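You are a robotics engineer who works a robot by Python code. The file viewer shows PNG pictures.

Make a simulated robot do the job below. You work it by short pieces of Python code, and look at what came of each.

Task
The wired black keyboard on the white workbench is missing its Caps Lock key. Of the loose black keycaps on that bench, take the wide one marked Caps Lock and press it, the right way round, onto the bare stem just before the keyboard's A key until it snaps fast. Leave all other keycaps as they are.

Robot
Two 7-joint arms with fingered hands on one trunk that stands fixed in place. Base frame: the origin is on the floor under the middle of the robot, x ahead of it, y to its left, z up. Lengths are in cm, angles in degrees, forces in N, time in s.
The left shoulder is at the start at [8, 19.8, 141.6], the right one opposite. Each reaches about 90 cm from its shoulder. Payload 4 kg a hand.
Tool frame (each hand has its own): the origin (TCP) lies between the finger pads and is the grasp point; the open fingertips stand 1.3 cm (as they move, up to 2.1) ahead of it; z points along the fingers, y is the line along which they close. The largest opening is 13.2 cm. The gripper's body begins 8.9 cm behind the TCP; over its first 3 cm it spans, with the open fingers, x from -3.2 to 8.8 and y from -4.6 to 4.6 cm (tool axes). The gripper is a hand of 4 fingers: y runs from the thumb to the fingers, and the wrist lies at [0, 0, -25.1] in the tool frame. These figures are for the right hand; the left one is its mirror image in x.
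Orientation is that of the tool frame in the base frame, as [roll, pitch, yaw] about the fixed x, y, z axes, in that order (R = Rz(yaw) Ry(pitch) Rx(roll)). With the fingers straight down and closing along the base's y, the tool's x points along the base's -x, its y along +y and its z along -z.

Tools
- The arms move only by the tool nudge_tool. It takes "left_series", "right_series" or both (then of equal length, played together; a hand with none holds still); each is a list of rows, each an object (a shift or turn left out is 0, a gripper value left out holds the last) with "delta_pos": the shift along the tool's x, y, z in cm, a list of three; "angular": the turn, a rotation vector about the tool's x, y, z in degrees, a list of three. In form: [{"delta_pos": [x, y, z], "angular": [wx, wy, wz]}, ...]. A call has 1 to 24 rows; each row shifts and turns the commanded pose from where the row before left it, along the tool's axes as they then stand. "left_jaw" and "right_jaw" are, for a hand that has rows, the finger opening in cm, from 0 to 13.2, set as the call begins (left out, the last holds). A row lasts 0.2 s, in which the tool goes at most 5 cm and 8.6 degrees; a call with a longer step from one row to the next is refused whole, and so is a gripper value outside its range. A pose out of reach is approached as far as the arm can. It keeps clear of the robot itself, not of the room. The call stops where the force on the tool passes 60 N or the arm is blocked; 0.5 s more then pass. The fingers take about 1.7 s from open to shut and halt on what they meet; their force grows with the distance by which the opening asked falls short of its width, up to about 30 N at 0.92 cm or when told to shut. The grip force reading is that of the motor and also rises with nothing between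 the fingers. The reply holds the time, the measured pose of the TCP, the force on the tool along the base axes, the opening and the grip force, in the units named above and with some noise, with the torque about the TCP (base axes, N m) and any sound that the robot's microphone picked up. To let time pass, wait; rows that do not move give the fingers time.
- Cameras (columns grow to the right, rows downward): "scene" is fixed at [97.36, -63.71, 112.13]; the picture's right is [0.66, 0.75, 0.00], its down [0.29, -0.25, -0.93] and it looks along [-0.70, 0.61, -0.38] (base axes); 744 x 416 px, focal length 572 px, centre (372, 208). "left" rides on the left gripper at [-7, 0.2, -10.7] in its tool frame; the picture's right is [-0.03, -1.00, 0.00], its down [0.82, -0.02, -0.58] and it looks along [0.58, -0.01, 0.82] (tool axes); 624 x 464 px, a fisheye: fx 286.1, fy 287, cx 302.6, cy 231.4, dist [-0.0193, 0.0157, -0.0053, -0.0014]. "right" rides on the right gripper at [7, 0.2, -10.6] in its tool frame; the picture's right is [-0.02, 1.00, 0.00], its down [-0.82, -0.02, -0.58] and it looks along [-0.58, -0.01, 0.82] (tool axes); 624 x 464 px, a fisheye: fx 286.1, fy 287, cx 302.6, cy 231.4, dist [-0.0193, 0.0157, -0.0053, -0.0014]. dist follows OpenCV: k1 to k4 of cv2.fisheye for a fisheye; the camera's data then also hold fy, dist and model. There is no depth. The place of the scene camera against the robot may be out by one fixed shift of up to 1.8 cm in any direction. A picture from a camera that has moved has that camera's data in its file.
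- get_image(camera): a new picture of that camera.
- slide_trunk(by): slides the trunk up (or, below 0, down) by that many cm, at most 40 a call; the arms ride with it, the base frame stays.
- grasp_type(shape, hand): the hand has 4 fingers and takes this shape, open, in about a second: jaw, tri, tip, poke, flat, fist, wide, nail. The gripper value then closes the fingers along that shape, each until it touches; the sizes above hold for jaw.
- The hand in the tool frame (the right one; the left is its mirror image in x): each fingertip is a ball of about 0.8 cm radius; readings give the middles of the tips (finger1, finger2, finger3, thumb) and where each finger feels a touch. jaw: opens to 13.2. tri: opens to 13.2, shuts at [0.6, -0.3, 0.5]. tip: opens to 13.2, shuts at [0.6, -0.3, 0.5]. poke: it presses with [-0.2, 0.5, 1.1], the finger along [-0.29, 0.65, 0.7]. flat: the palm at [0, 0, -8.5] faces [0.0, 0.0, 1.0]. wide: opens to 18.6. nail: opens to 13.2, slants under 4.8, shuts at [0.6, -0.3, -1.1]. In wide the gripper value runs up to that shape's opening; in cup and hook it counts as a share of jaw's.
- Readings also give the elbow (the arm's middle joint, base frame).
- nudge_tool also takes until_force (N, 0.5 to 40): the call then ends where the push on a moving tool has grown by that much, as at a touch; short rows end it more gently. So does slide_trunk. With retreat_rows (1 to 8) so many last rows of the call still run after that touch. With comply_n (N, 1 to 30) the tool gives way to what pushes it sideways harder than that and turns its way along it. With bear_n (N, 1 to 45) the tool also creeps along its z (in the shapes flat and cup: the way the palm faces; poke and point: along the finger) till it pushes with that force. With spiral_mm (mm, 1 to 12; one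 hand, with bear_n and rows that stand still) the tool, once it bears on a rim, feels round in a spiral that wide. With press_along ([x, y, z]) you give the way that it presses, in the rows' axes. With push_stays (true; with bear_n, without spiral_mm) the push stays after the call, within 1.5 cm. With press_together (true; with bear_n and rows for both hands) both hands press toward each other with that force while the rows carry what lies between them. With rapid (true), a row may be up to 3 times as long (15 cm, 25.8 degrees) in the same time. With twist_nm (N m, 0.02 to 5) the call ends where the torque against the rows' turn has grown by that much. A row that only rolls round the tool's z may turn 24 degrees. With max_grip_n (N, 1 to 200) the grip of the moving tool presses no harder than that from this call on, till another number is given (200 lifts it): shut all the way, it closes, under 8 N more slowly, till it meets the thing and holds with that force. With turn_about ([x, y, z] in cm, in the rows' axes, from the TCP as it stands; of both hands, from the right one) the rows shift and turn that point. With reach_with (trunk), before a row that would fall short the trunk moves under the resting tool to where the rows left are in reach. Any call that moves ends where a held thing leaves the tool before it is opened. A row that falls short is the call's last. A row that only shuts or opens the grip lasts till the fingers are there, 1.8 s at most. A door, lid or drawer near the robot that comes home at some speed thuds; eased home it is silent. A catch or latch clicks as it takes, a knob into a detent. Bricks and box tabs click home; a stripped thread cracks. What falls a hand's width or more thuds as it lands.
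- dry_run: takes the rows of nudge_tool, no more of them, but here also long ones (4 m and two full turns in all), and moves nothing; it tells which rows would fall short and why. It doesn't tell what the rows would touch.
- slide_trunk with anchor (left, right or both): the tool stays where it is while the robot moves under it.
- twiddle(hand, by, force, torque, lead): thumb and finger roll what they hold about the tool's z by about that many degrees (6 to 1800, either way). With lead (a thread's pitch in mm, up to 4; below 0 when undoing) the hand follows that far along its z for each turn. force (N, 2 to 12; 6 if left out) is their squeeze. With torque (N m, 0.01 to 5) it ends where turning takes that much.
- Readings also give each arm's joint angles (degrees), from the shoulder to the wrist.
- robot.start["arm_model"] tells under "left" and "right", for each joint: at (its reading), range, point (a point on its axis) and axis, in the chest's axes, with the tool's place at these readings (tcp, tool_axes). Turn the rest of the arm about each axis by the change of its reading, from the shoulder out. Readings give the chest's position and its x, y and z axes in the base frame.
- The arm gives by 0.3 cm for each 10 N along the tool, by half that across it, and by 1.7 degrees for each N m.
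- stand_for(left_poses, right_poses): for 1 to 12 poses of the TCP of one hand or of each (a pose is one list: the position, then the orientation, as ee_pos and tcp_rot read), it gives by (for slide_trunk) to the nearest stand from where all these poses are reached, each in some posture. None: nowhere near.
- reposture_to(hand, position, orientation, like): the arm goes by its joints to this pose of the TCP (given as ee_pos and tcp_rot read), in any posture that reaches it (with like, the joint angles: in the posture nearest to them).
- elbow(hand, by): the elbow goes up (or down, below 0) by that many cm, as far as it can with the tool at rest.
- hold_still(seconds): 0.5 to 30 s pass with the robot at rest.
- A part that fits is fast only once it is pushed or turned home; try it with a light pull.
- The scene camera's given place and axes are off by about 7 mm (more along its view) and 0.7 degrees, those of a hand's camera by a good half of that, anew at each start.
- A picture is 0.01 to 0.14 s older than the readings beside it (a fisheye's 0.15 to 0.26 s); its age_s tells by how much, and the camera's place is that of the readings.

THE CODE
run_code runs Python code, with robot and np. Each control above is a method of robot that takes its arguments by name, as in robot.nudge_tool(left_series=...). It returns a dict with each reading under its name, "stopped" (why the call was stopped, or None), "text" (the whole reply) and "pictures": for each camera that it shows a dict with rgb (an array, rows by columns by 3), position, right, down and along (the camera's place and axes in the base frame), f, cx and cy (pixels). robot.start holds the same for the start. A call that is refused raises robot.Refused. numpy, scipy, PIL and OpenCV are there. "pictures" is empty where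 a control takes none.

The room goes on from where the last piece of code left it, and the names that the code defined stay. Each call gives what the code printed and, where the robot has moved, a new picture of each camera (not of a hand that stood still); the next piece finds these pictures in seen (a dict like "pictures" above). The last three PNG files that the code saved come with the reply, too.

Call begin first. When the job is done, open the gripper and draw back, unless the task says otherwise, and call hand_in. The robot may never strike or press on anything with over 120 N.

Request:
begin()

```text
The code runs in /workdir/runs/start0.
t: 0.0
left_ee_pos: [45.83, -2.49, 97.41]
left_tcp_rot: [179.9, -0.1, 180.0]
left_contact_force: [-0.7, -0.3, -0.6]
left_moment: [0.01, 0.01, 0.0]
left_opening: 13.19
left_grip_force: 0.0
left_shape: jaw
left_fingertips: [[-1.77, 7.46, 0.53], [1.79, 7.39, 0.45], [1.82, -7.42, 0.5], [-1.76, -7.33, 0.46]]
left_joint angles: [-30.5, 8.5, 24.1, 82.6, 114.6, 154.2, -124.9]
left_elbow: [20.72, 12.3, 112.97]
right_ee_pos: [35.87, -28.79, 99.47]
right_tcp_rot: [179.9, -0.1, -179.9]
right_contact_force: [-0.1, 0.7, -0.3]
right_moment: [0.03, -0.01, 0.04]
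right_opening: 13.19
right_grip_force: 0.2
right_shape: jaw
right_fingertips: [[1.79, 7.44, 0.45], [-1.78, 7.33, 0.49], [-1.72, -7.42, 0.52], [1.81, -7.46, 0.51]]
right_joint angles: [17.9, -43.2, 71.0, 85.0, 119.7, 148.2, 11.8]
right_elbow: [7.8, -19.66, 116.15]
trunk travel left (down, up): [-82.6, 1.4]
chest position: [0.16, -0.21, 141.6]
chest axes: [[1.0, 0.0002, -0.0015], [-0.0002, 1.0, 0.0008], [0.0015, -0.0008, 1.0]]
at 0 s; pictures: scene, right, left
```

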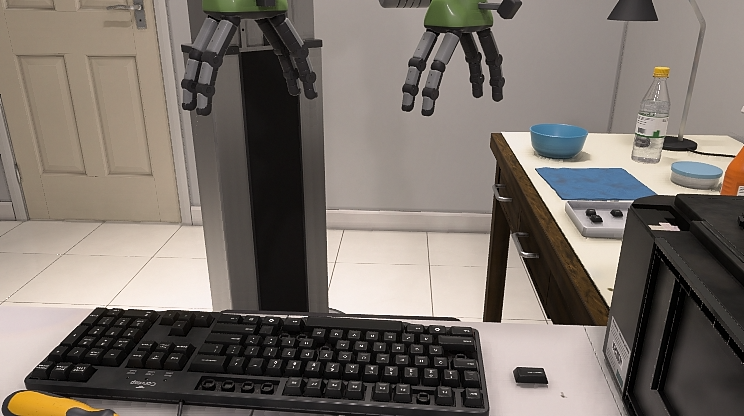

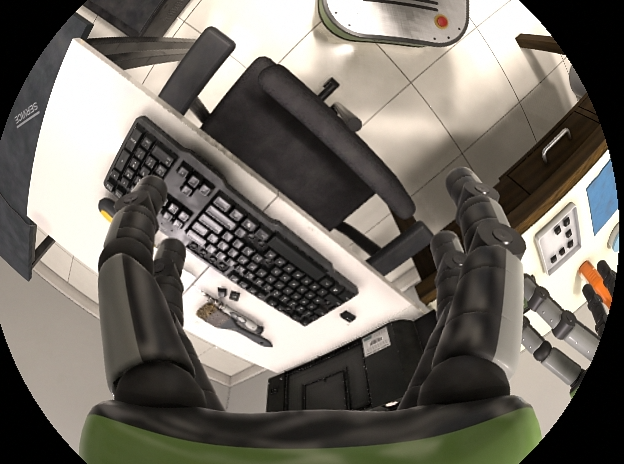

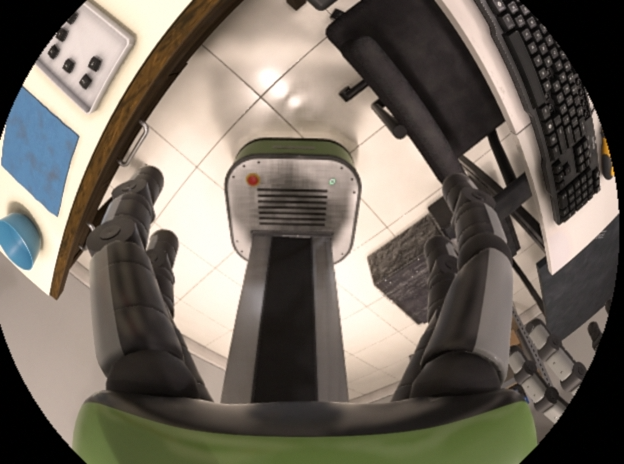

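```python
import numpy as np, cv2
from PIL import Image
s=robot.start
print(s.keys())
print(s['arm_model'])
for k,v in s['pictures'].items():
    print(k,{a:b for a,b in v.items() if a!='rgb'})
def save(img,name,scale=1,box=None):
    im=Image.fromarray(np.asarray(img).astype(np.uint8))
    if box: im=im.crop(box)
    im=im.resize((int(im.width*scale),int(im.height*scale)),Image.LANCZOS)
    im.save(name)
save(s['pictures']['scene']['rgb'],'a.png',2)
save(s['pictures']['scene']['rgb'],'b.png',5,(340,290,640,416))
save(s['pictures']['right']['rgb'],'c.png',4,(150,170,450,400))
```

```text
dict_keys(['stopped', 'text', 't', 'left_ee_pos', 'left_tcp_rot', 'left_contact_force', 'left_moment', 'left_opening', 'left_grip_force', 'left_shape', 'left_fingertips', 'left_joint angles', 'left_elbow', 'right_ee_pos', 'right_tcp_rot', 'right_contact_force', 'right_moment', 'right_opening', 'right_grip_force', 'right_shape', 'right_fingertips', 'right_joint angles', 'right_elbow', 'trunk travel left (down, up)', 'chest position', 'chest axes', 'pictures', 'arm_model'])
{'left': {'at': [-30.46, 8.52, 24.09, 82.56, 114.61, 154.18, -124.91], 'range': [[-107.0, 107.0], [-66.0, 124.0], [-26.0, 95.0], [2.0, 147.0], [-164.0, 164.0], [-164.0, 164.0], [-172.0, 172.0]], 'point': [[7.77, 19.87, 10.02], [7.78, 19.86, 0.01], [9.95, 18.59, -16.59], [20.39, 12.45, -28.78], [29.33, 7.2, -27.87], [45.5, -2.31, -19.01], [45.51, -2.32, -26.01]], 'axis': [[-0.0015, 0.0008, 1.0], [-0.5069, -0.862, -0.0001], [-0.5069, -0.862, -0.0001], [-0.5069, -0.862, -0.0001], [-0.7795, 0.4584, -0.4268], [-0.4968, 0.7104, 0.4985], [-0.0021, 0.0009, 1.0]], 'slides': [False, False, False, False, False, False, False], 'tcp': [45.55, -2.34, -44.15], 'tool_axes': [[-1.0, -0.0002, -0.0021], [-0.0002, 1.0, -0.0009], [0.0021,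 -0.0009, -1.0]]}, 'right': {'at': [17.92, -43.17, 71.01, 84.96, 119.69, 148.18, 11.76], 'range': [[-107.0, 107.0], [-66.0, 124.0], [-26.0, 95.0], [2.0, 147.0], [-164.0, 164.0], [-164.0, 164.0], [-172.0, 172.0]], 'point': [[7.77, -19.64, 10.05], [7.78, -19.65, 0.04], [-3.13, -16.12, -12.23], [7.38, -19.52, -25.38], [17.28, -22.72, -24.9], [35.46, -28.6, -16.83], [35.48, -28.6, -23.83]], 'axis': [[0.0015, -0.0008, -1.0], [-0.3076, -0.9515, 0.0003], [-0.3076, -0.9515, 0.0003], [-0.3076, -0.9515, 0.0003], [0.8766, -0.2833, 0.389], [0.8488, 0.1763, -0.4985], [0.0021, -0.0007, -1.0]], 'slides': [False, False, False, False, False, False, False], 'tcp': [35.52, -28.62, -41.96], 'tool_axes': [[-1.0, -0.0002, -0.0021], [-0.0002, 1.0, -0.0007], [0.0021, -0.0007, -1.0]]}}
scene {'position': array([ 97.36, -63.71, 112.13]), 'right': array([0.6561, 0.7547, 0.    ]), 'down': array([ 0.2856, -0.2483, -0.9256]), 'along': array([-0.6985,  0.6073, -0.3784]), 'f': 571.5, 'cx': 372.0, 'cy': 208.0, 'age_s': 0.097}
right {'position': array([ 29.  , -28.64, 110.08]), 'right': array([ 2.570e-02,  9.997e-01, -1.000e-04]), 'down': array([ 0.8171, -0.021 ,  0.576 ]), 'along': array([ 0.5758, -0.0148, -0.8174]), 'f': 286.1, 'cx': 302.6, 'cy': 231.4, 'fy': 287.0, 'dist': array([-0.0193,  0.0157, -0.0053, -0.0014]), 'model': 'fisheye', 'age_s': 0.189}
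left {'position': array([ 52.94,  -2.34, 107.97]), 'right': array([ 2.600e-02, -9.997e-01,  5.000e-04]), 'down': array([-0.8155, -0.0209,  0.5783]), 'along': array([-0.5781, -0.0154, -0.8158]), 'f': 286.1, 'cx': 302.6, 'cy': 231.4, 'fy': 287.0, 'dist': array([-0.0193,  0.0157, -0.0053, -0.0014]), 'model': 'fisheye', 'age_s': 0.19}
at 0 s; pictures: a.png, b.png, c.png
```

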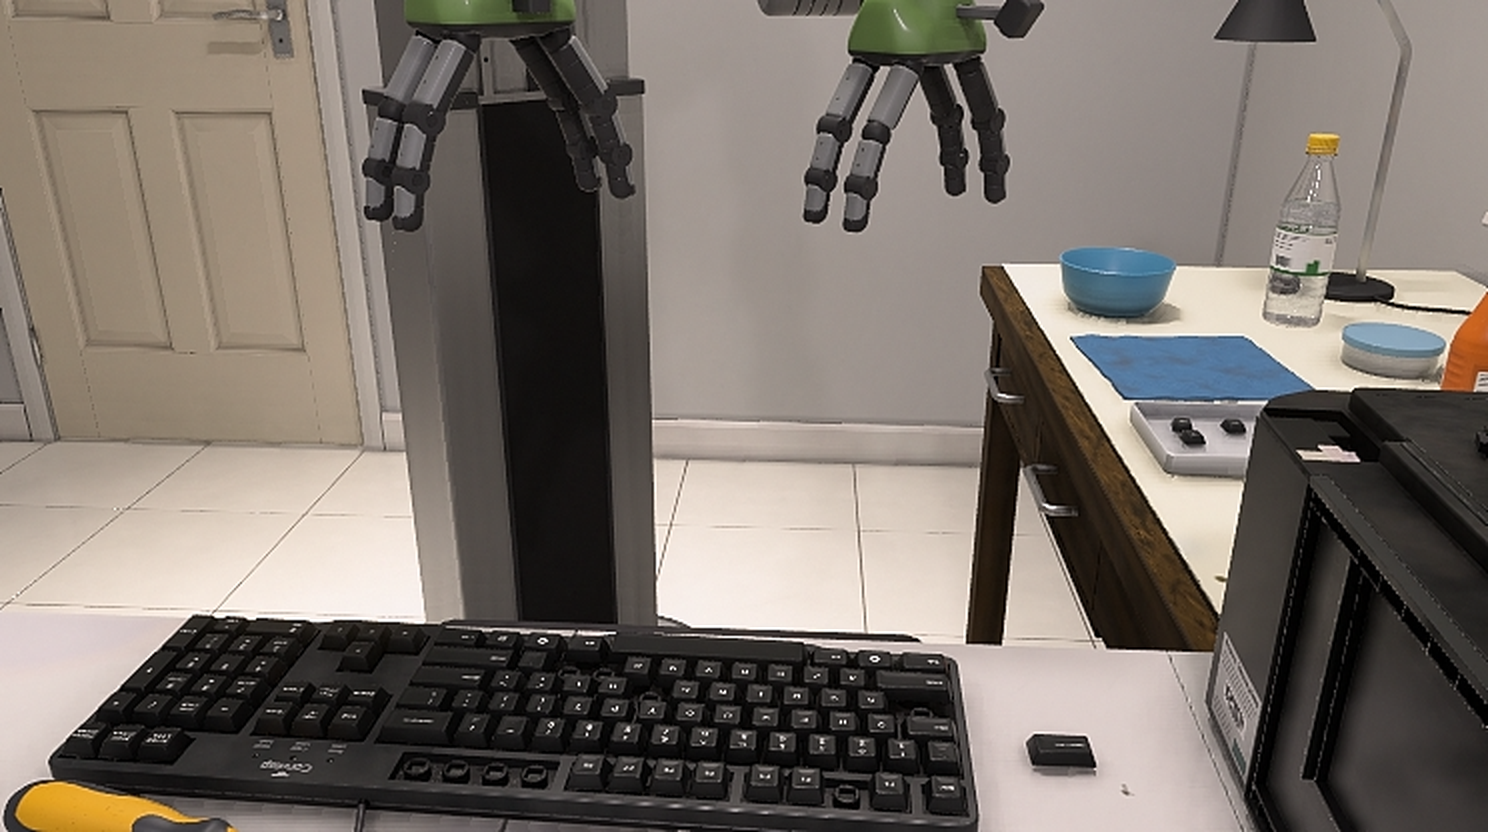

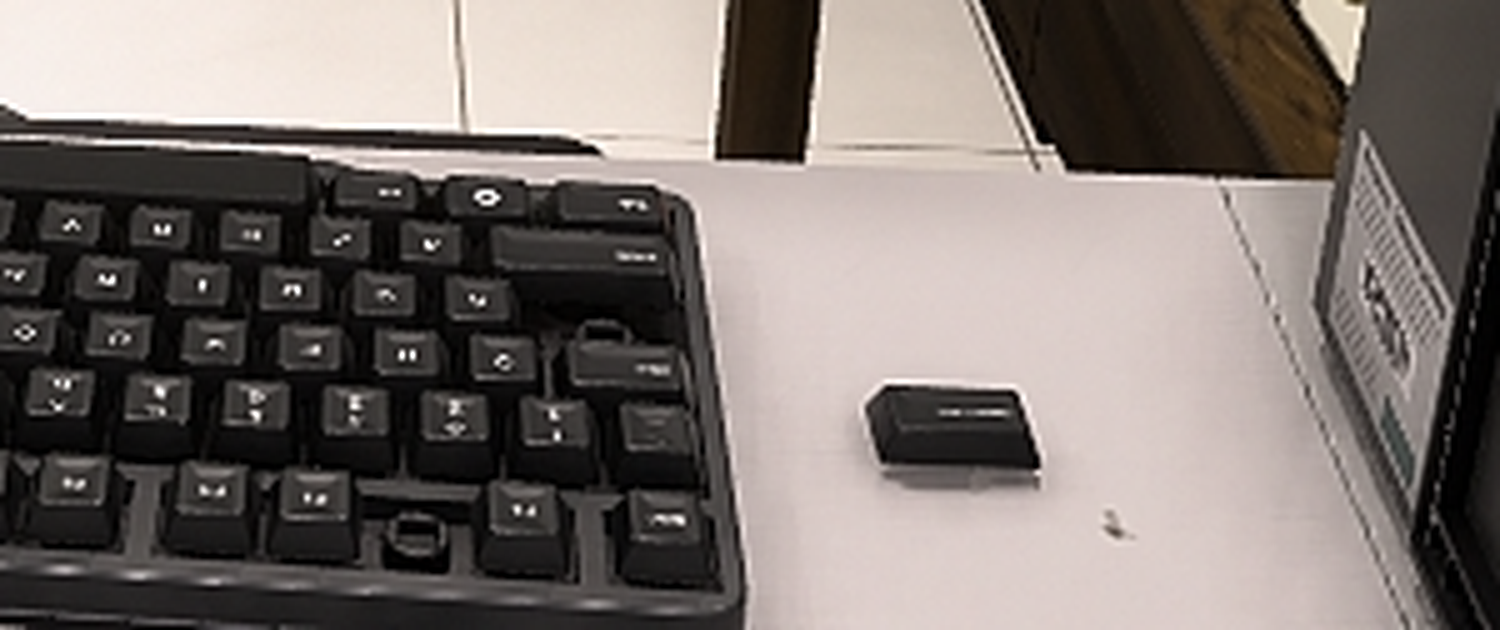

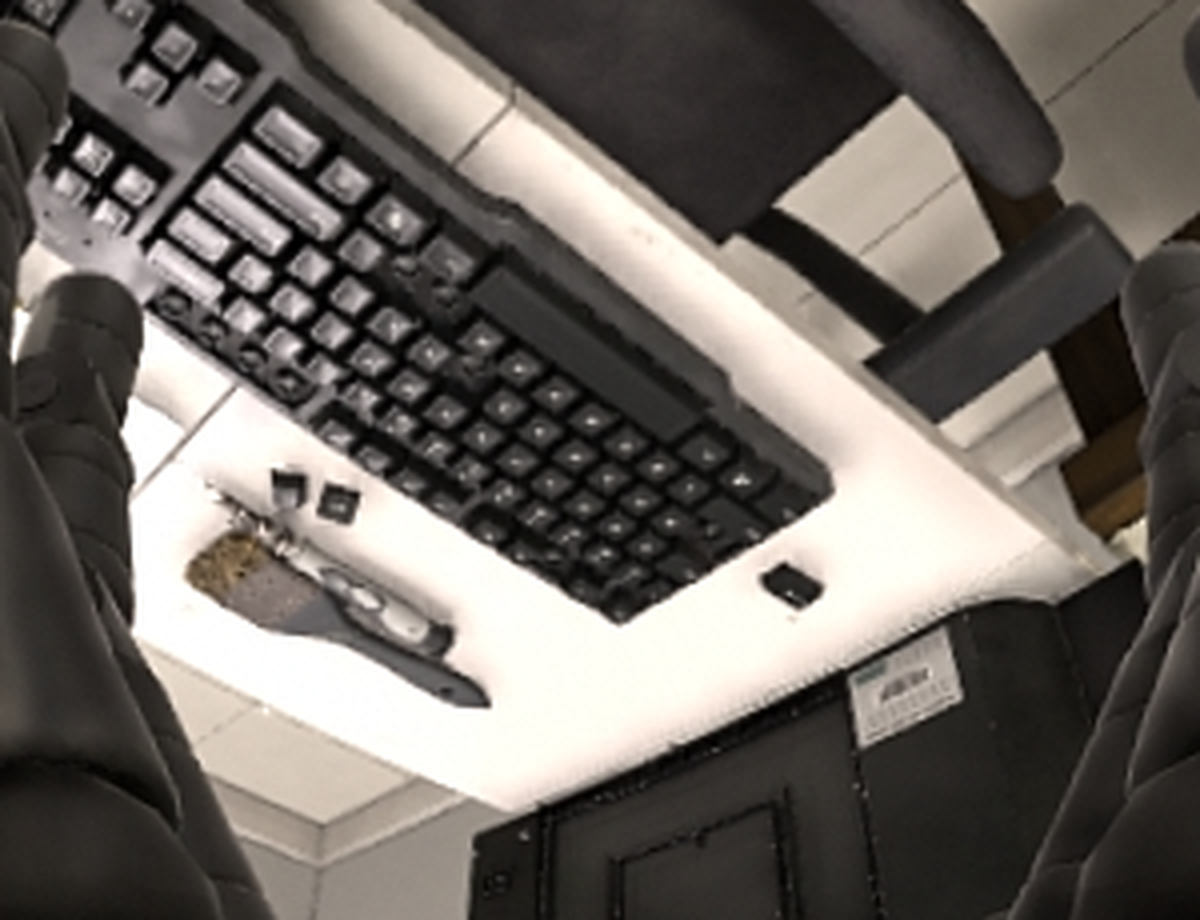

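```python
from scipy.spatial.transform import Rotation as Rot
def ray(c,u,v):
    if c.get('model')=='fisheye':
        K=np.array([[c['f'],0,c['cx']],[0,c['fy'],c['cy']],[0,0,1.]])
        x=(u-c['cx'])/c['f']; y=(v-c['cy'])/c['fy']; td=np.hypot(x,y); k=c['dist']; th=td
        for _ in range(20):
            th=td/(1+k[0]*th**2+k[1]*th**4+k[2]*th**6+k[3]*th**8)
        s_=np.sin(th)/max(td,1e-9)
        d=np.array([x*s_,y*s_,np.cos(th)])
    else:
        d=np.array([(u-c['cx'])/c['f'],(v-c['cy'])/c['f'],1.]); d/=np.linalg.norm(d)
    return np.array(c['position'],float), d[0]*np.array(c['right'])+d[1]*np.array(c['down'])+d[2]*np.array(c['along'])
def proj(c,P):
    P=np.asarray(P,float); q=P-np.array(c['position'])
    x=q@np.array(c['right']); y=q@np.array(c['down']); z=q@np.array(c['along'])
    if c.get('model')=='fisheye':
        r=np.hypot(x,y); th=np.arctan2(r,z); k=c['dist']
        td=th*(1+k[0]*th**2+k[1]*th**4+k[2]*th**6+k[3]*th**8)
        s_=td/np.maximum(r,1e-9)
        return np.stack([c['cx']+c['f']*x*s_, c['cy']+c['fy']*y*s_],-1)
    return np.stack([c['cx']+c['f']*x/z, c['cy']+c['f']*y/z],-1)
def tri(obs):
    A=np.zeros((3,3)); b=np.zeros(3); rs=[]
    for c,u,v in obs:
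        o,d=ray(c,u,v); d=d/np.linalg.norm(d); M=np.eye(3)-np.outer(d,d); A+=M; b+=M@o; rs.append((o,M))
    p=np.linalg.solve(A,b)
    return p,[round(float(np.linalg.norm(M@(p-o))),2) for o,M in rs]
def onz(c,u,v,z):
    o,d=ray(c,u,v); return o+d*(z-o[2])/d[2]
np.set_printoptions(precision=2,suppress=True)
S0=s['pictures']['scene']; R0=s['pictures']['right']; L0=s['pictures']['left']
print('cap',tri([(S0,531,372),(R0,348,316)]))
print('stem',tri([(S0,460.5,356),(R0,327,301.5)]))
print('esc',tri([(S0,472,394),(R0,305.5,321)]))
print('win',tri([(S0,437.5,329.5),(R0,335.5,289.7)]))
print('rwin',tri([(S0,271.5,320.5),(R0,248.5,225)]))
```

```text
cap (array([ 72.93, -21.26,  75.91]), [0.35, 0.35])
stem (array([ 67.42, -25.56,  76.77]), [0.3, 0.3])
esc (array([ 72.23, -29.51,  77.32]), [0.37, 0.37])
win (array([ 63.45, -24.48,  77.52]), [0.49, 0.49])
rwin (array([ 50.56, -37.03,  77.42]), [0.34, 0.34])
at 0 s; pictures: none, as the robot has not moved
```

```python
def Rof(rpy): return Rot.from_euler('xyz',rpy,degrees=True).as_matrix()
def rpyof(R): return Rot.from_matrix(R).as_euler('xyz',degrees=True)
def Rz(a): return Rot.from_euler('z',a,degrees=True).as_matrix()
def Rax(ax,a): ax=np.array(ax,float); return Rot.from_rotvec(ax/np.linalg.norm(ax)*np.radians(a)).as_matrix()
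Rd=Rof([180,0,-135])
print(Rd)
for p in ([73,-21.3,76],[67.4,-25.6,78],[67.4,-25.6,88]):
  for tilt in (0,5,10,15,20):
    R=Rax([0,1,0],-tilt)@Rd
    r=robot.stand_for(right_poses=[list(map(float,p))+list(map(float,rpyof(R)))])
    print(p,tilt,r['text'])
# case
print('label',tri([(S0,617,350),(R0,376,341)]))
for uv in [(605,352),(628,416),(608,326),(492,322),(100,305)]:
    print(uv,onz(S0,*uv,75))
print('chair',[ray(S0,u,v) for u,v in [(222,311),(458,318)]])
save(S0['rgb'],'a.png',4,(540,160,744,416))
save(R0['rgb'],'b.png',2)
save(L0['rgb'],'c.png',2)
```

```text
[[-0.71 -0.71 -0.  ]
 [-0.71  0.71  0.  ]
 [ 0.    0.   -1.  ]]
[73, -21.3, 76] 0 by: None
[73, -21.3, 76] 5 by: None
[73, -21.3, 76] 10 by: -40.0
[73, -21.3, 76] 15 by: -40.0
[73, -21.3, 76] 20 by: -40.0
[67.4, -25.6, 78] 0 by: -40.0
[67.4, -25.6, 78] 5 by: -40.0
[67.4, -25.6, 78] 10 by: -40.0
[67.4, -25.6, 78] 15 by: -40.0
[67.4, -25.6, 78] 20 by: -30.0
[67.4, -25.6, 88] 0 by: -30.0
[67.4, -25.6, 88] 5 by: -30.0
[67.4, -25.6, 88] 10 by: -30.0
[67.4, -25.6, 88] 15 by: -30.0
[67.4, -25.6, 88] 20 by: -20.0
label (array([ 78.27, -15.27,  78.69]), [0.4, 0.4])
(605, 352) [ 75.56 -11.96  75.  ]
(628, 416) [ 81.75 -19.33  75.  ]
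(608, 326) [73.33 -7.14 75.  ]
(492, 322) [ 64.14 -16.48  75.  ]
(100, 305) [ 30.64 -49.43  75.  ]
chair [(array([ 97.36, -63.71, 112.13]), array([-0.78,  0.35, -0.52])), (array([ 97.36, -63.71, 112.13]), array([-0.53,  0.65, -0.54]))]
at 0 s; pictures: scene, a.png, b.png, c.png
```

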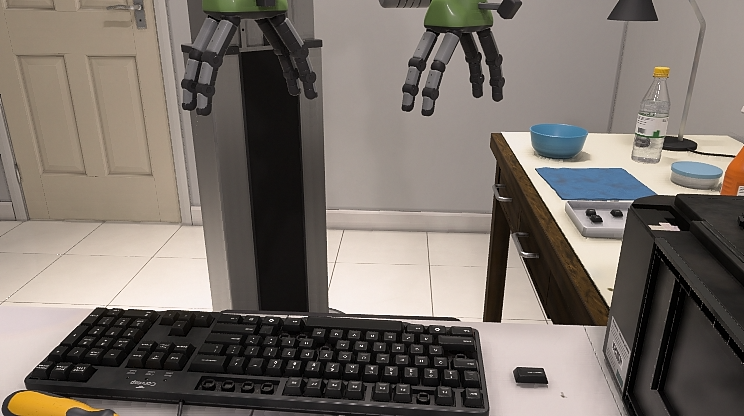

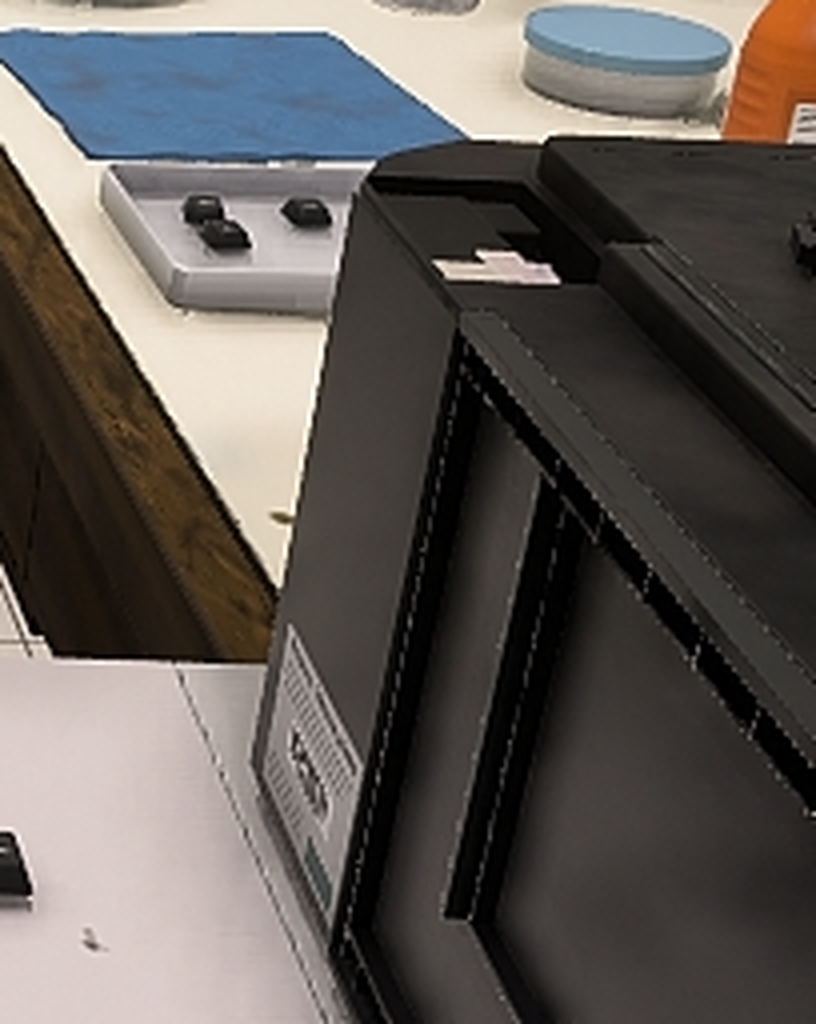

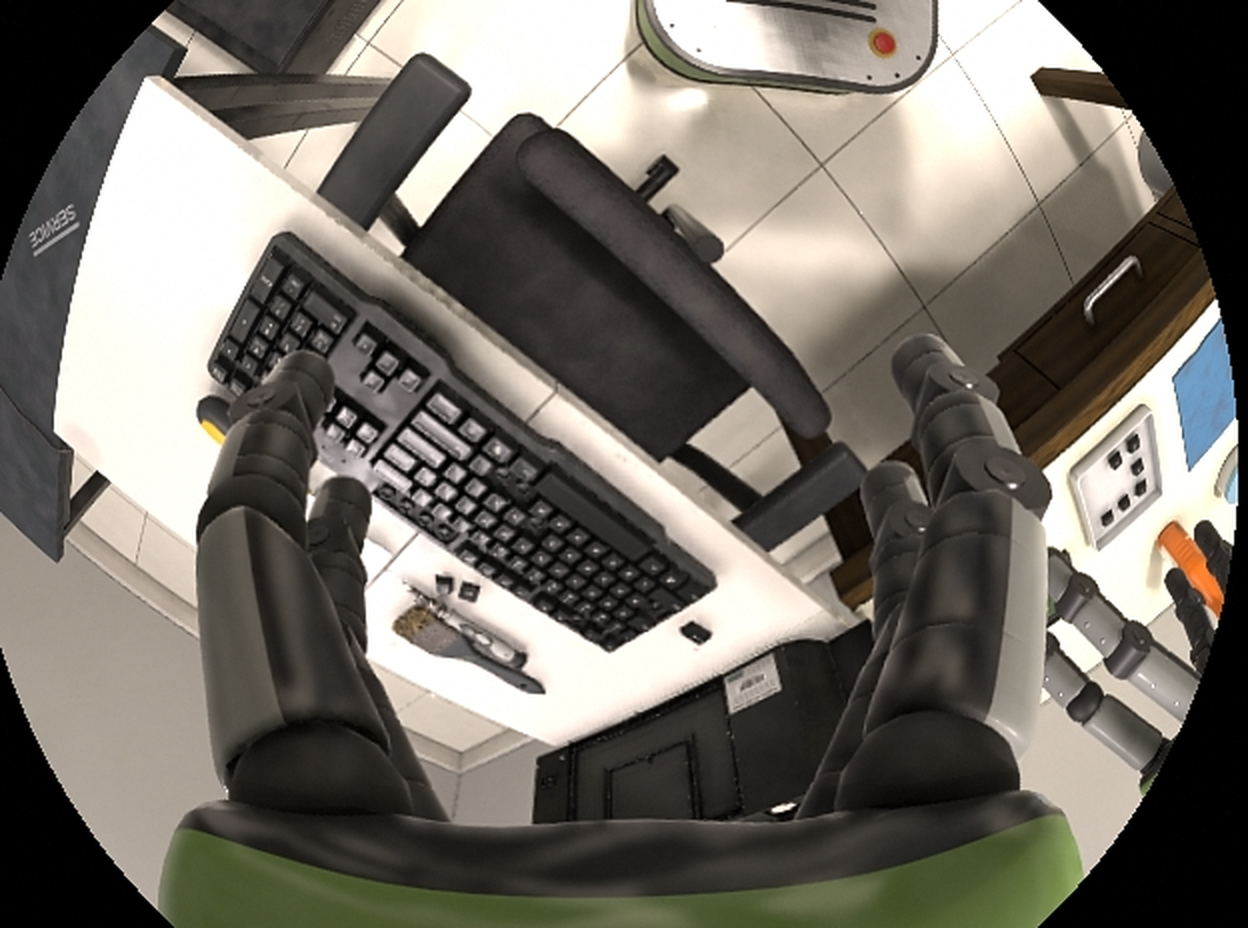

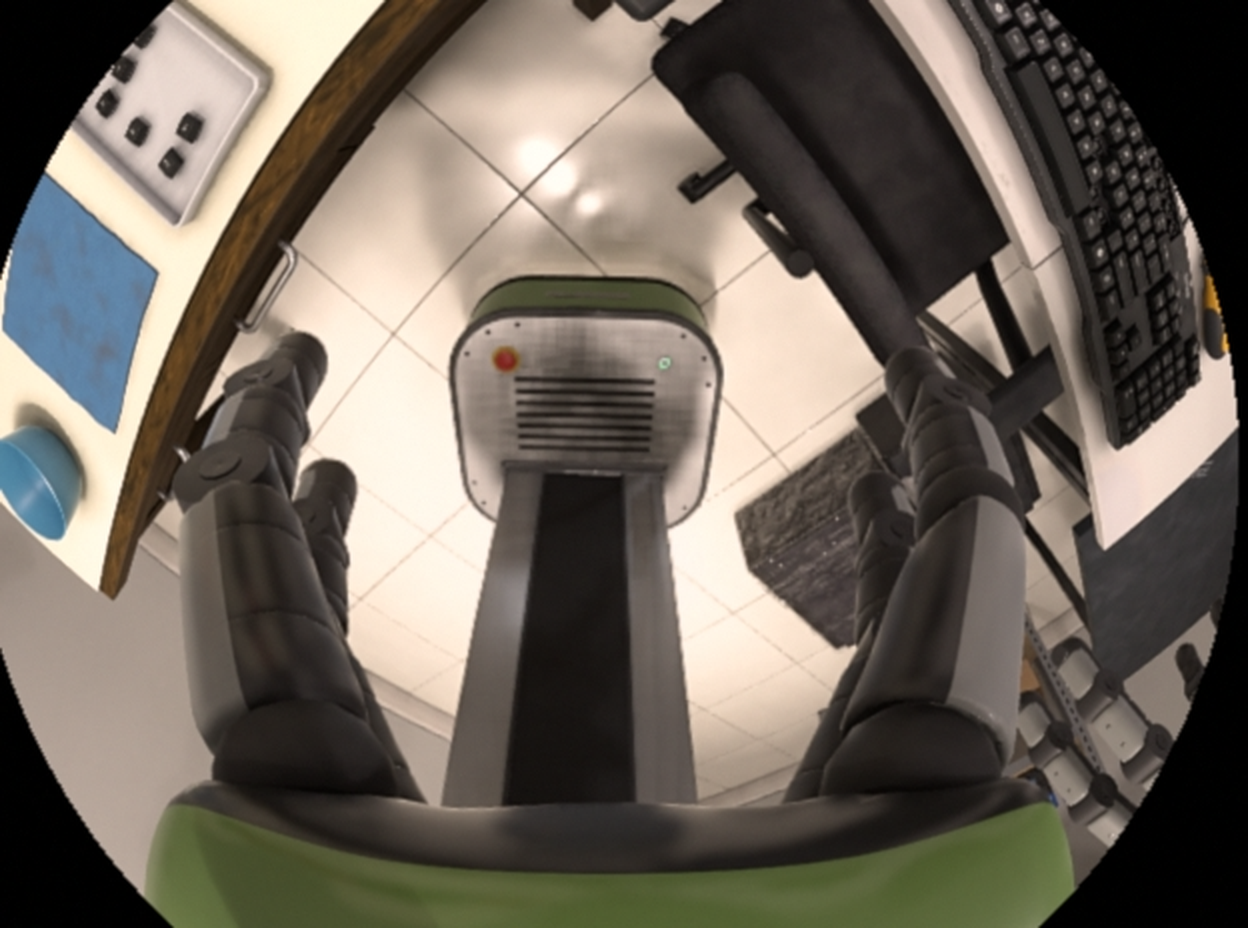

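```python
print('desk corner',tri([(S0,491,134),(L0,55,299)]))
print('tray',tri([(S0,566,202),(L0,91,112)]))
for uv in [(491,134),(607,306),(560,150),(648,162),(672,147)]:
    print(uv,onz(S0,*uv,75))
print('chair back', tri([(R0,270,75),(L0,452,178)]), tri([(R0,405,205),(L0,362,45)]))
AM=s['arm_model']
def fk(hand,q,chest_z=0):
    m=AM[hand]; Rr=np.eye(3); t=np.zeros(3); pts=[]
    for i in range(7):
        p=np.array(m['point'][i]); a=np.array(m['axis'][i]); a/=np.linalg.norm(a)
        pts.append(Rr@p+t)
        Ri=Rot.from_rotvec(a*np.radians(q[i]-m['at'][i])).as_matrix()
        t=Rr@(p-Ri@p)+t; Rr=Rr@Ri
    off=np.array([0.16,-0.21,chest_z])
    return Rr@np.array(m['tcp'])+t+off, Rr@np.array(m['tool_axes']).T, np.array(pts)+off
from scipy.optimize import least_squares
def ik(hand,p,R,cz,q0):
    rg=np.array(AM[hand]['range']); q0=np.clip(np.array(q0,float),rg[:,0]+2.1,rg[:,1]-2.1)
    def f(q):
        P,Q,_=fk(hand,q,cz)
        return np.r_[P-p, 20*Rot.from_matrix(Q@R.T).as_rotvec(), 0.0005*(q-q0)]
    r=least_squares(f,q0,bounds=(rg[:,0]+2,rg[:,1]-2))
    return r.x,np.linalg.norm(r.fun[:6])
for cz in (110,106,102,98):
  for tilt in (0,4,8,12):
    q,e=ik('right',np.array([73,-21.3,76.]),Rax([0,1,0],-tilt)@Rd,cz,AM['right']['at'])
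    print(cz,tilt,q.round(0),round(e,2),fk('right',q,cz)[2][3])
```

```text
desk corner (array([-5.3 , 75.01, 67.47]), [1.3, 1.3])
tray (array([48.21, 26.55, 74.18]), [0.72, 0.72])
(491, 134) [11.36 50.69 75.  ]
(607, 306) [71.11 -3.22 75.  ]
(560, 150) [30.58 51.25 75.  ]
(648, 162) [47.92 57.46 75.  ]
(672, 147) [46.29 73.06 75.  ]
chair back (array([ 32.09, -34.33,  57.99]), [0.14, 0.14]) (array([ 54.87, -10.41,  65.87]), [0.27, 0.27])
110 0 [  1.  82. -12.  19. 146. 106.  10.] 0.62 [ 41.58 -20.6  105.38]
110 4 [  1.  68.   4.  24. 144. 112.   7.] 0.0 [ 40.53 -20.6  101.7 ]
110 8 [  1.  56.  15.  30. 143. 114.   6.] 0.0 [ 38.87 -20.58  98.57]
110 12 [  1.  47.  23.  34. 143. 113.   6.] 0.0 [ 37.34 -20.57  96.38]
106 0 [  1.  86. -12.  19. 144. 112.   7.] 0.35 [ 41.8  -20.61 103.46]
106 4 [  1.  67.   8.  25. 140. 120.   3.] 0.0 [ 40.6  -20.6   98.87]
106 8 [  1.  57.  18.  30. 139. 121.   2.] 0.0 [ 39.15 -20.59  96.09]
106 12 [  1.  49.  25.  35. 139. 120.   3.] 0.0 [ 37.77 -20.58  93.99]
102 0 [  1.  89. -12.  19. 141. 117.   4.] 0.24 [ 41.9  -20.61 101.54]
102 4 [  1.  69.  10.  25. 136. 126.  -1.] 0.0 [ 40.84 -20.61  96.68]
102 8 [  1.  59.  20.  30. 135. 127.  -1.] 0.0 [ 39.55 -20.6   94.02]
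102 12 [  1.  52.  27.  34. 136. 126.  -1.] 0.0 [ 38.29 -20.59  91.94]
98 0 [  1.  93. -12.  19. 138. 123.   1.] 0.28 [ 41.86 -20.61  99.64]
98 4 [  1.  73.  10.  25. 132. 131.  -4.] 0.0 [ 41.13 -20.61  94.99]
98 8 [  1.  63.  21.  29. 131. 133.  -5.] 0.0 [ 39.99 -20.61  92.32]
98 12 [  1.  55.  28.  33. 132. 132.  -4.] 0.0 [ 38.85 -20.61  90.21]
at 0 s; pictures: none, as the robot has not moved
```

```python
last=dict(s)
def upd(r):
    global last
    for k,v in r.items():
        if k!='pictures': last[k]=v
    return r
def pose(h='right'): return np.array(last[h+'_ee_pos'],float),Rof(last[h+'_tcp_rot'])
def rows_to(p0,R0_,p1,R1,step=3.0,astep=6.0,nmin=1):
    rv=Rot.from_matrix(R0_.T@R1).as_rotvec(); ang=np.degrees(np.linalg.norm(rv)); d=np.array(p1,float)-p0
    n=int(max(nmin,np.ceil(np.linalg.norm(d)/step),np.ceil(ang/astep)))
    rows=[]; R=R0_.copy(); dR=Rot.from_rotvec(rv/n).as_matrix()
    for i in range(n):
        rows.append({'delta_pos':[float(x) for x in R.T@d/n],'angular':[float(x) for x in np.degrees(rv/n)]}); R=R@dR
    return rows
def brief(h='right'):
    print(h,'t',last['t'],'pos',last[h+'_ee_pos'],'rot',last[h+'_tcp_rot'],'F',last[h+'_contact_force'],'M',last[h+'_moment'],'open',last[h+'_opening'],'grip',last[h+'_grip_force'],'stop',last['stopped'])
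def goto(p,R=None,h='right',step=3.0,astep=6.0,dry=False,quiet=False,**kw):
    p0,R0_=pose(h)
    if R is None: R=R0_
    rows=rows_to(p0,R0_,p,R,step,astep)
    if dry:
        r=robot.dry_run(**{h+'_series':rows[:24]}); print(len(rows),r['text']); return r
    while rows:
        r=upd(robot.nudge_tool(**{h+'_series':rows[:24]},**kw)); rows=rows[24:]
        if r['stopped']: break
    if not quiet: brief(h)
    return r
RL=Rax([0,1,0],-70)@Rof([180,0,180])
print(RL)
q,e=ik('left',np.array([55,14,132.]),RL,141.6,AM['left']['at']);print(q,e,fk('left',q,141.6)[2])
goto([55,14,132],RL,h='left',dry=True)
Rr=Rax([0,1,0],-20)@Rd
goto([58,-30,104],Rr,dry=True)
```

```text
[[-0.34 -0.    0.94]
 [ 0.    1.    0.  ]
 [-0.94  0.   -0.34]]
[ -13.56    1.26   29.73  132.75  128.76  115.63 -124.74] 0.00012029663216068227 [[  7.93  19.66 151.62]
 [  7.94  19.65 141.61]
 [  8.32  19.55 124.83]
 [ 19.76  16.79 112.3 ]
 [ 25.77  15.35 120.67]
 [ 31.38  14.01 140.6 ]
 [ 37.95  14.   138.2 ]]
14 every row is in reach
left fingertips at the last pose, as now bent (base frame): [[55.9, 21.6, 133.4], [54.7, 21.5, 130.1], [54.7, 6.7, 130.1], [55.9, 6.8, 133.5]]
9 every row is in reach
right fingertips at the last pose, as now bent (base frame): [[51.9, -26.0, 101.4], [54.3, -23.4, 102.3], [64.1, -33.9, 105.9], [61.7, -36.4, 105.0]]
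at 0 s; pictures: scene
```

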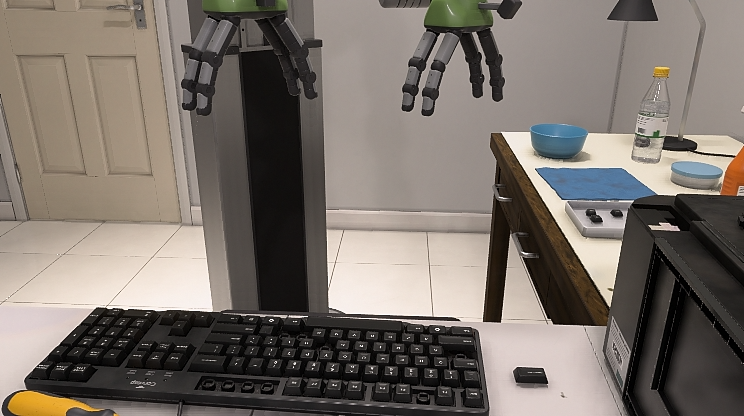

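```python
goto([55,14,138],RL,h='left')
goto([58,-30,104],Rr)
print(last['left_elbow'],last['right_elbow'],last['right_joint angles'],last['chest position'])
```

```text
left t 3.5 pos [55.06, 14.09, 137.87] rot [-179.6, 69.8, -179.7] F [-0.4, -0.1, -0.3] M [0.0, 0.03, -0.01] open 13.19 grip 0.0 stop None
right t 6.4 pos [57.93, -29.98, 103.83] rot [-165.4, 14.1, -133.3] F [0.0, -0.5, -0.3] M [0.0, -0.02, 0.0] open 13.19 grip 0.2 stop None
[22.91, 16.27, 116.92] [21.55, -22.93, 116.63] [13.8, -4.2, 51.2, 70.5, 143.2, 120.8, -8.6] [0.34, -0.04, 142.22]
at 6 s; pictures: scene, right, left
```

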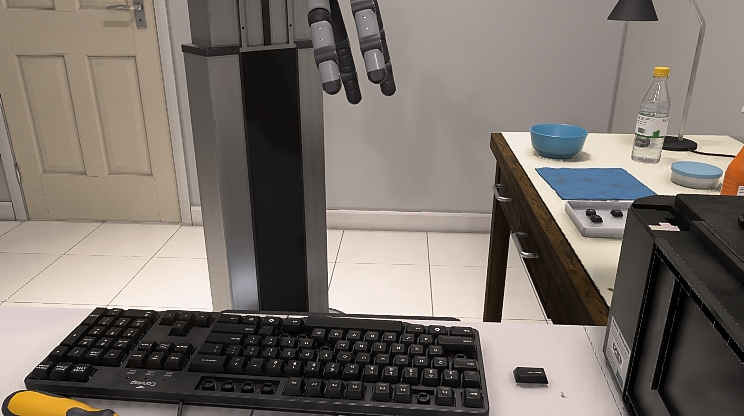

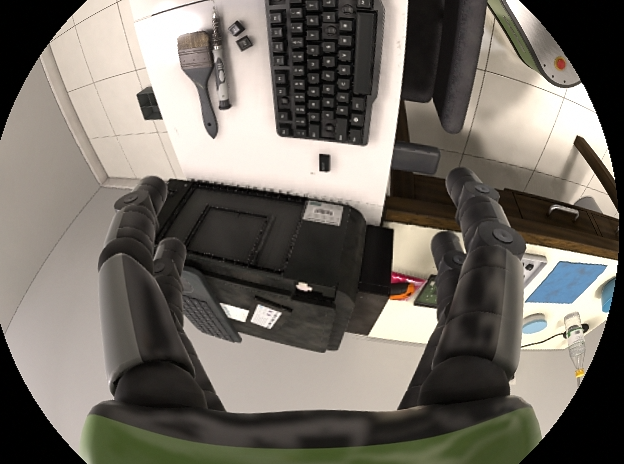

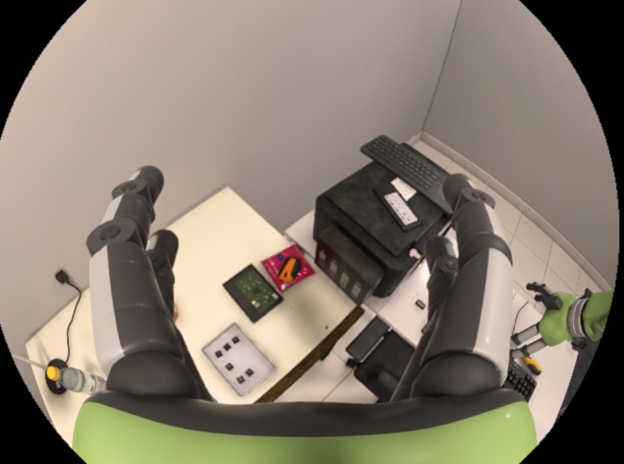

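```python
views=[dict(seen)]
r=upd(robot.slide_trunk(by=-12)); brief(); print(last['chest position'])
V1=robot.get_image(camera='right')['pictures']['right']
r=upd(robot.slide_trunk(by=-20,anchor='right')); brief(); brief('left'); print(last['chest position'],last['right_elbow'],last['left_elbow'],last['right_joint angles'])
```

```text
right t 8.7 pos [58.07, -30.06, 92.06] rot [-165.3, 14.2, -133.3] F [-0.1, 0.2, -1.3] M [0.0, 0.0, -0.02] open 13.19 grip 0.2 stop None
[0.31, -0.04, 130.18]
right t 12.9 pos [57.86, -30.07, 92.12] rot [-165.3, 14.1, -133.3] F [0.8, -0.5, -0.7] M [0.01, -0.01, 0.02] open 13.19 grip 0.1 stop None
left t 12.9 pos [55.23, 14.14, 117.76] rot [-179.6, 69.9, -179.7] F [1.0, 0.4, -1.2] M [0.01, 0.02, 0.02] open 13.19 grip 0.1 stop None
[0.21, -0.11, 123.43] [23.17, -23.83, 100.66] [22.51, 16.03, 96.88] [13.9, -2.1, 59.6, 68.7, 134.3, 135.2, -17.0]
at 13 s; pictures: scene, right, left
```

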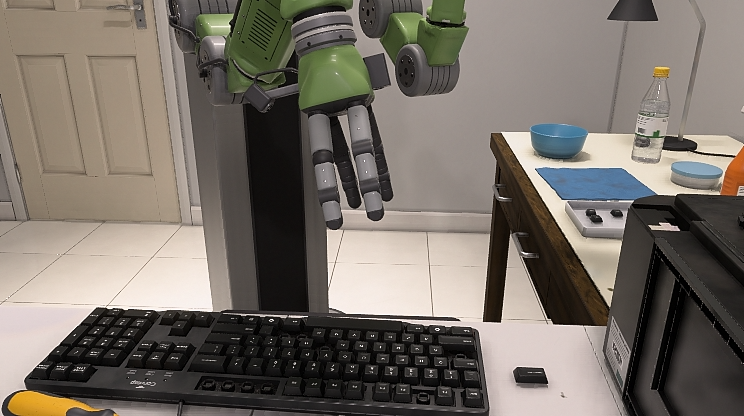

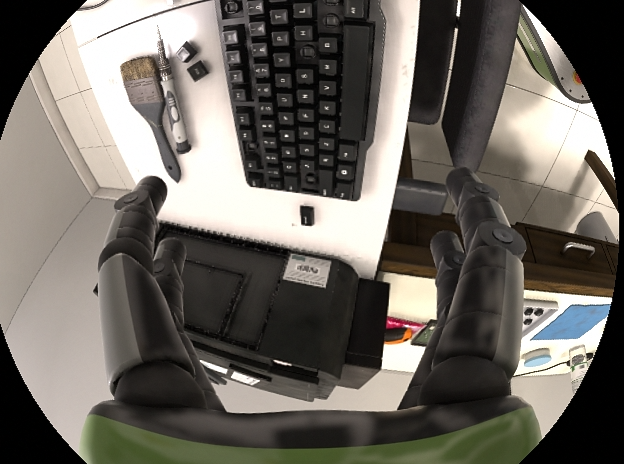

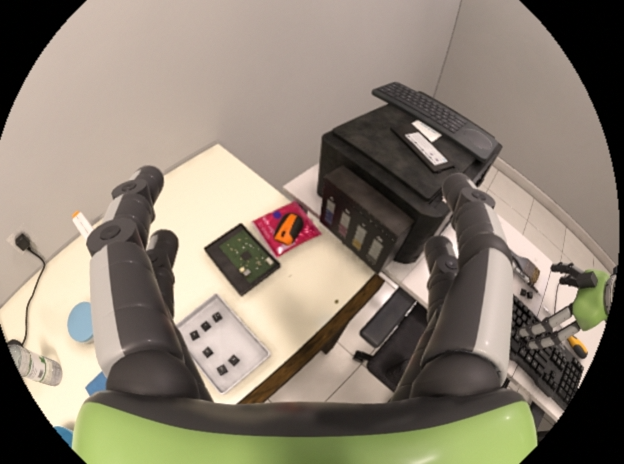

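```python
print(r['text'])
views.append(dict(seen))
for cz in (123,116,110,106):
  for p,t in (([66,-27,88],12),([66,-27,84],5),([67.4,-25.6,78],0),([73,-21.3,84],8),([73,-21.3,76],8)):
    q,e=ik('right',np.array(p,float),Rax([0,1,0],-t)@Rd,cz,last['right_joint angles'])
    print(cz,p,t,q.round(0),round(e,2))
```

```text
t: 12.9
left_ee_pos: [55.23, 14.14, 117.76]
left_tcp_rot: [-179.6, 69.9, -179.7]
left_contact_force: [1.0, 0.4, -1.2]
left_moment: [0.01, 0.02, 0.02]
left_opening: 13.19
left_grip_force: 0.1
left_shape: jaw
left_fingertips: [[-1.77, 7.46, 0.53], [1.79, 7.39, 0.45], [1.82, -7.42, 0.5], [-1.76, -7.33, 0.46]]
left_joint angles: [-13.5, 3.1, 40.6, 126.4, 123.5, 124.9, -131.3]
left_elbow: [22.51, 16.03, 96.88]
right_ee_pos: [57.86, -30.07, 92.12]
right_tcp_rot: [-165.3, 14.1, -133.3]
right_contact_force: [0.8, -0.5, -0.7]
right_moment: [0.01, -0.01, 0.02]
right_opening: 13.19
right_grip_force: 0.1
right_shape: jaw
right_fingertips: [[1.79, 7.44, 0.45], [-1.78, 7.33, 0.49], [-1.72, -7.42, 0.52], [1.81, -7.46, 0.51]]
right_joint angles: [13.9, -2.1, 59.6, 68.7, 134.3, 135.2, -17.0]
right_elbow: [23.17, -23.83, 100.66]
right hand out of reach, approached as far as the arm can: row 1
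trunk travel left (down, up): [-64.4, 19.6]
chest position: [0.21, -0.11, 123.43]
chest axes: [[1.0, 0.0, -0.0021], [0.0, 1.0, 0.0005], [0.0021, -0.0005, 1.0]]
123 [66, -27, 88] 12 [  8.  25.  40.  48. 137. 126.  -7.] 0.0
123 [66, -27, 84] 5 [  7.  33.  31.  40. 138. 124.  -5.] 0.0
123 [67.4, -25.6, 78] 0 [  6.  50.  11.  28. 145. 108.   5.] 0.0
123 [73, -21.3, 84] 8 [  1.  57.   9.  28. 148. 104.  11.] 0.0
123 [73, -21.3, 76] 8 [  1.  70. -12.  19. 157.  80.  21.] 0.5
116 [66, -27, 88] 12 [  8.  28.  47.  45. 129. 138. -15.] 0.0
116 [66, -27, 84] 5 [  7.  35.  39.  39. 129. 137. -14.] 0.0
116 [67.4, -25.6, 78] 0 [  6.  46.  22.  32. 137. 124.  -4.] 0.0
116 [73, -21.3, 84] 8 [  1.  56.  17.  30. 141. 118.   4.] 0.0
116 [73, -21.3, 76] 8 [  1.  58.   8.  27. 149. 102.  12.] 0.0
110 [66, -27, 88] 12 [  8.  32.  54.  38. 122. 147. -21.] 0.0
110 [66, -27, 84] 5 [  7.  38.  46.  33. 122. 146. -20.] 0.0
110 [67.4, -25.6, 78] 0 [  6.  47.  28.  31. 129. 136. -11.] 0.0
110 [73, -21.3, 84] 8 [  1.  59.  20.  30. 135. 127.  -1.] 0.0
110 [73, -21.3, 76] 8 [  1.  56.  15.  30. 143. 114.   6.] 0.0
106 [66, -27, 88] 12 [  8.  37.  58.  31. 119. 151. -25.] 0.0
106 [66, -27, 84] 5 [  7.  41.  50.  27. 118. 151. -24.] 0.0
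106 [67.4, -25.6, 78] 0 [  6.  49.  32.  29. 124. 142. -16.] 0.0
106 [73, -21.3, 84] 8 [  1.  63.  21.  29. 132. 133.  -5.] 0.0
106 [73, -21.3, 76] 8 [  1.  57.  18.  31. 139. 121.   2.] 0.0
at 13 s; pictures: none, as the robot has not moved
```

```python
goto([66,-27,88],Rax([0,1,0],-12)@Rd)
print(last['chest position'],last['right_joint angles'])
c=robot.get_image(camera='right')['pictures']['right']; V2=c
u,v=proj(c,[69,-24,77]); print(u,v)
save(c['rgb'],'a.png',6,(int(u)-100,int(v)-80,int(u)+100,int(v)+80))
```

```text
right t 14.3 pos [65.92, -26.87, 88.14] rot [-171.5, 8.5, -134.7] F [0.4, -0.4, 0.2] M [0.01, -0.01, -0.01] open 13.19 grip 0.0 stop None
[0.24, -0.1, 123.44] [7.7, 23.5, 41.5, 48.1, 137.0, 126.1, -6.4]
322.3429917554915 170.46538533333583
at 14 s; pictures: scene, right, a.png
```

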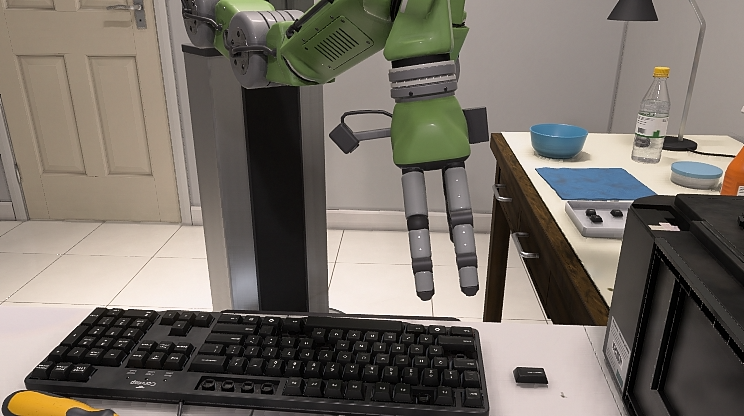

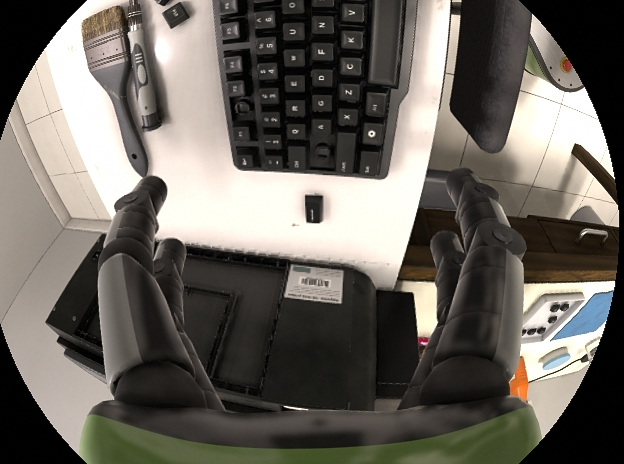

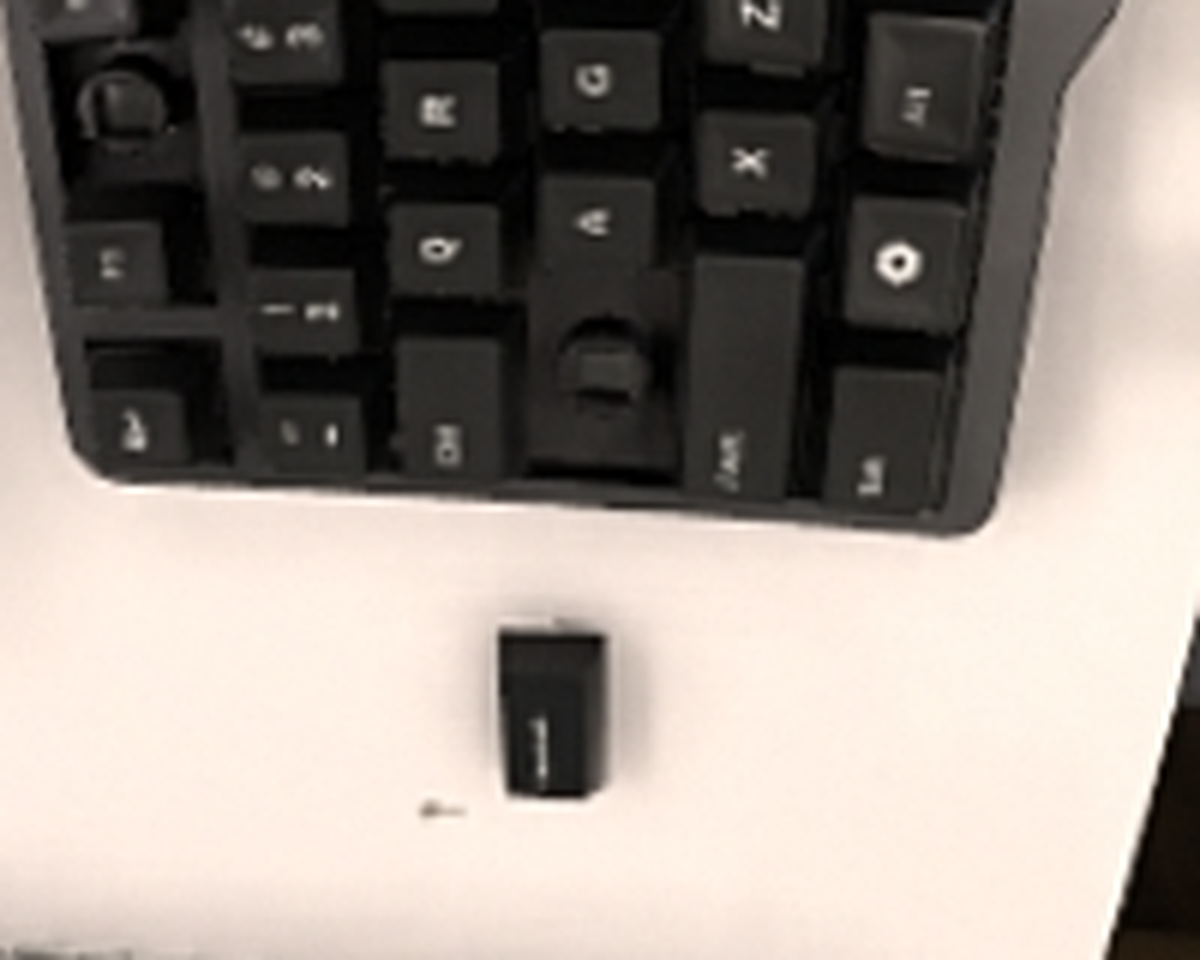

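```python
r=upd(robot.slide_trunk(by=-5,until_force=5)); brief(); print(last['chest position'])
def grab(cam='right',n=4):
    ims=[robot.get_image(camera=cam)['pictures'][cam] for _ in range(n)]
    c=dict(ims[-1]); c['rgb']=np.mean([i['rgb'].astype(float) for i in ims],0)
    for k in ('position','right','down','along'): c[k]=np.mean([i[k] for i in ims],0)
    return c
robot.hold_still(seconds=0.5)
V3=grab()
def ortho(c,center,z,half=(5,5),ppc=100,ang=45,gamma=0.6):
    # top view, picture right = keyboard right, picture up = keyboard back
    ex=-np.array([np.cos(np.radians(ang)),np.sin(np.radians(ang)),0]); ey=np.array([-ex[1],ex[0],0])
    a=np.arange(-half[0],half[0],1/ppc); b=np.arange(half[1],-half[1],-1/ppc)
    A,B=np.meshgrid(a,b); P=np.array([center[0],center[1],z])+A[...,None]*ex+B[...,None]*ey
    uv=proj(c,P).astype(np.float32)
    im=cv2.remap(c['rgb'].astype(np.float32),uv[...,0],uv[...,1],cv2.INTER_CUBIC)
    return (255*(np.clip(im,0,255)/255)**gamma).astype(np.uint8)
save(ortho(V3,[69,-24],77,(7.5,5)),'a.png')
```

```text
right t 18.1 pos [65.85, -26.86, 83.02] rot [-171.4, 8.5, -134.7] F [0.5, 0.5, 0.0] M [-0.01, -0.03, 0.01] open 13.19 grip 0.0 stop None
[0.3, -0.05, 118.65]
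at 19 s; pictures: scene, right, left, a.png
```

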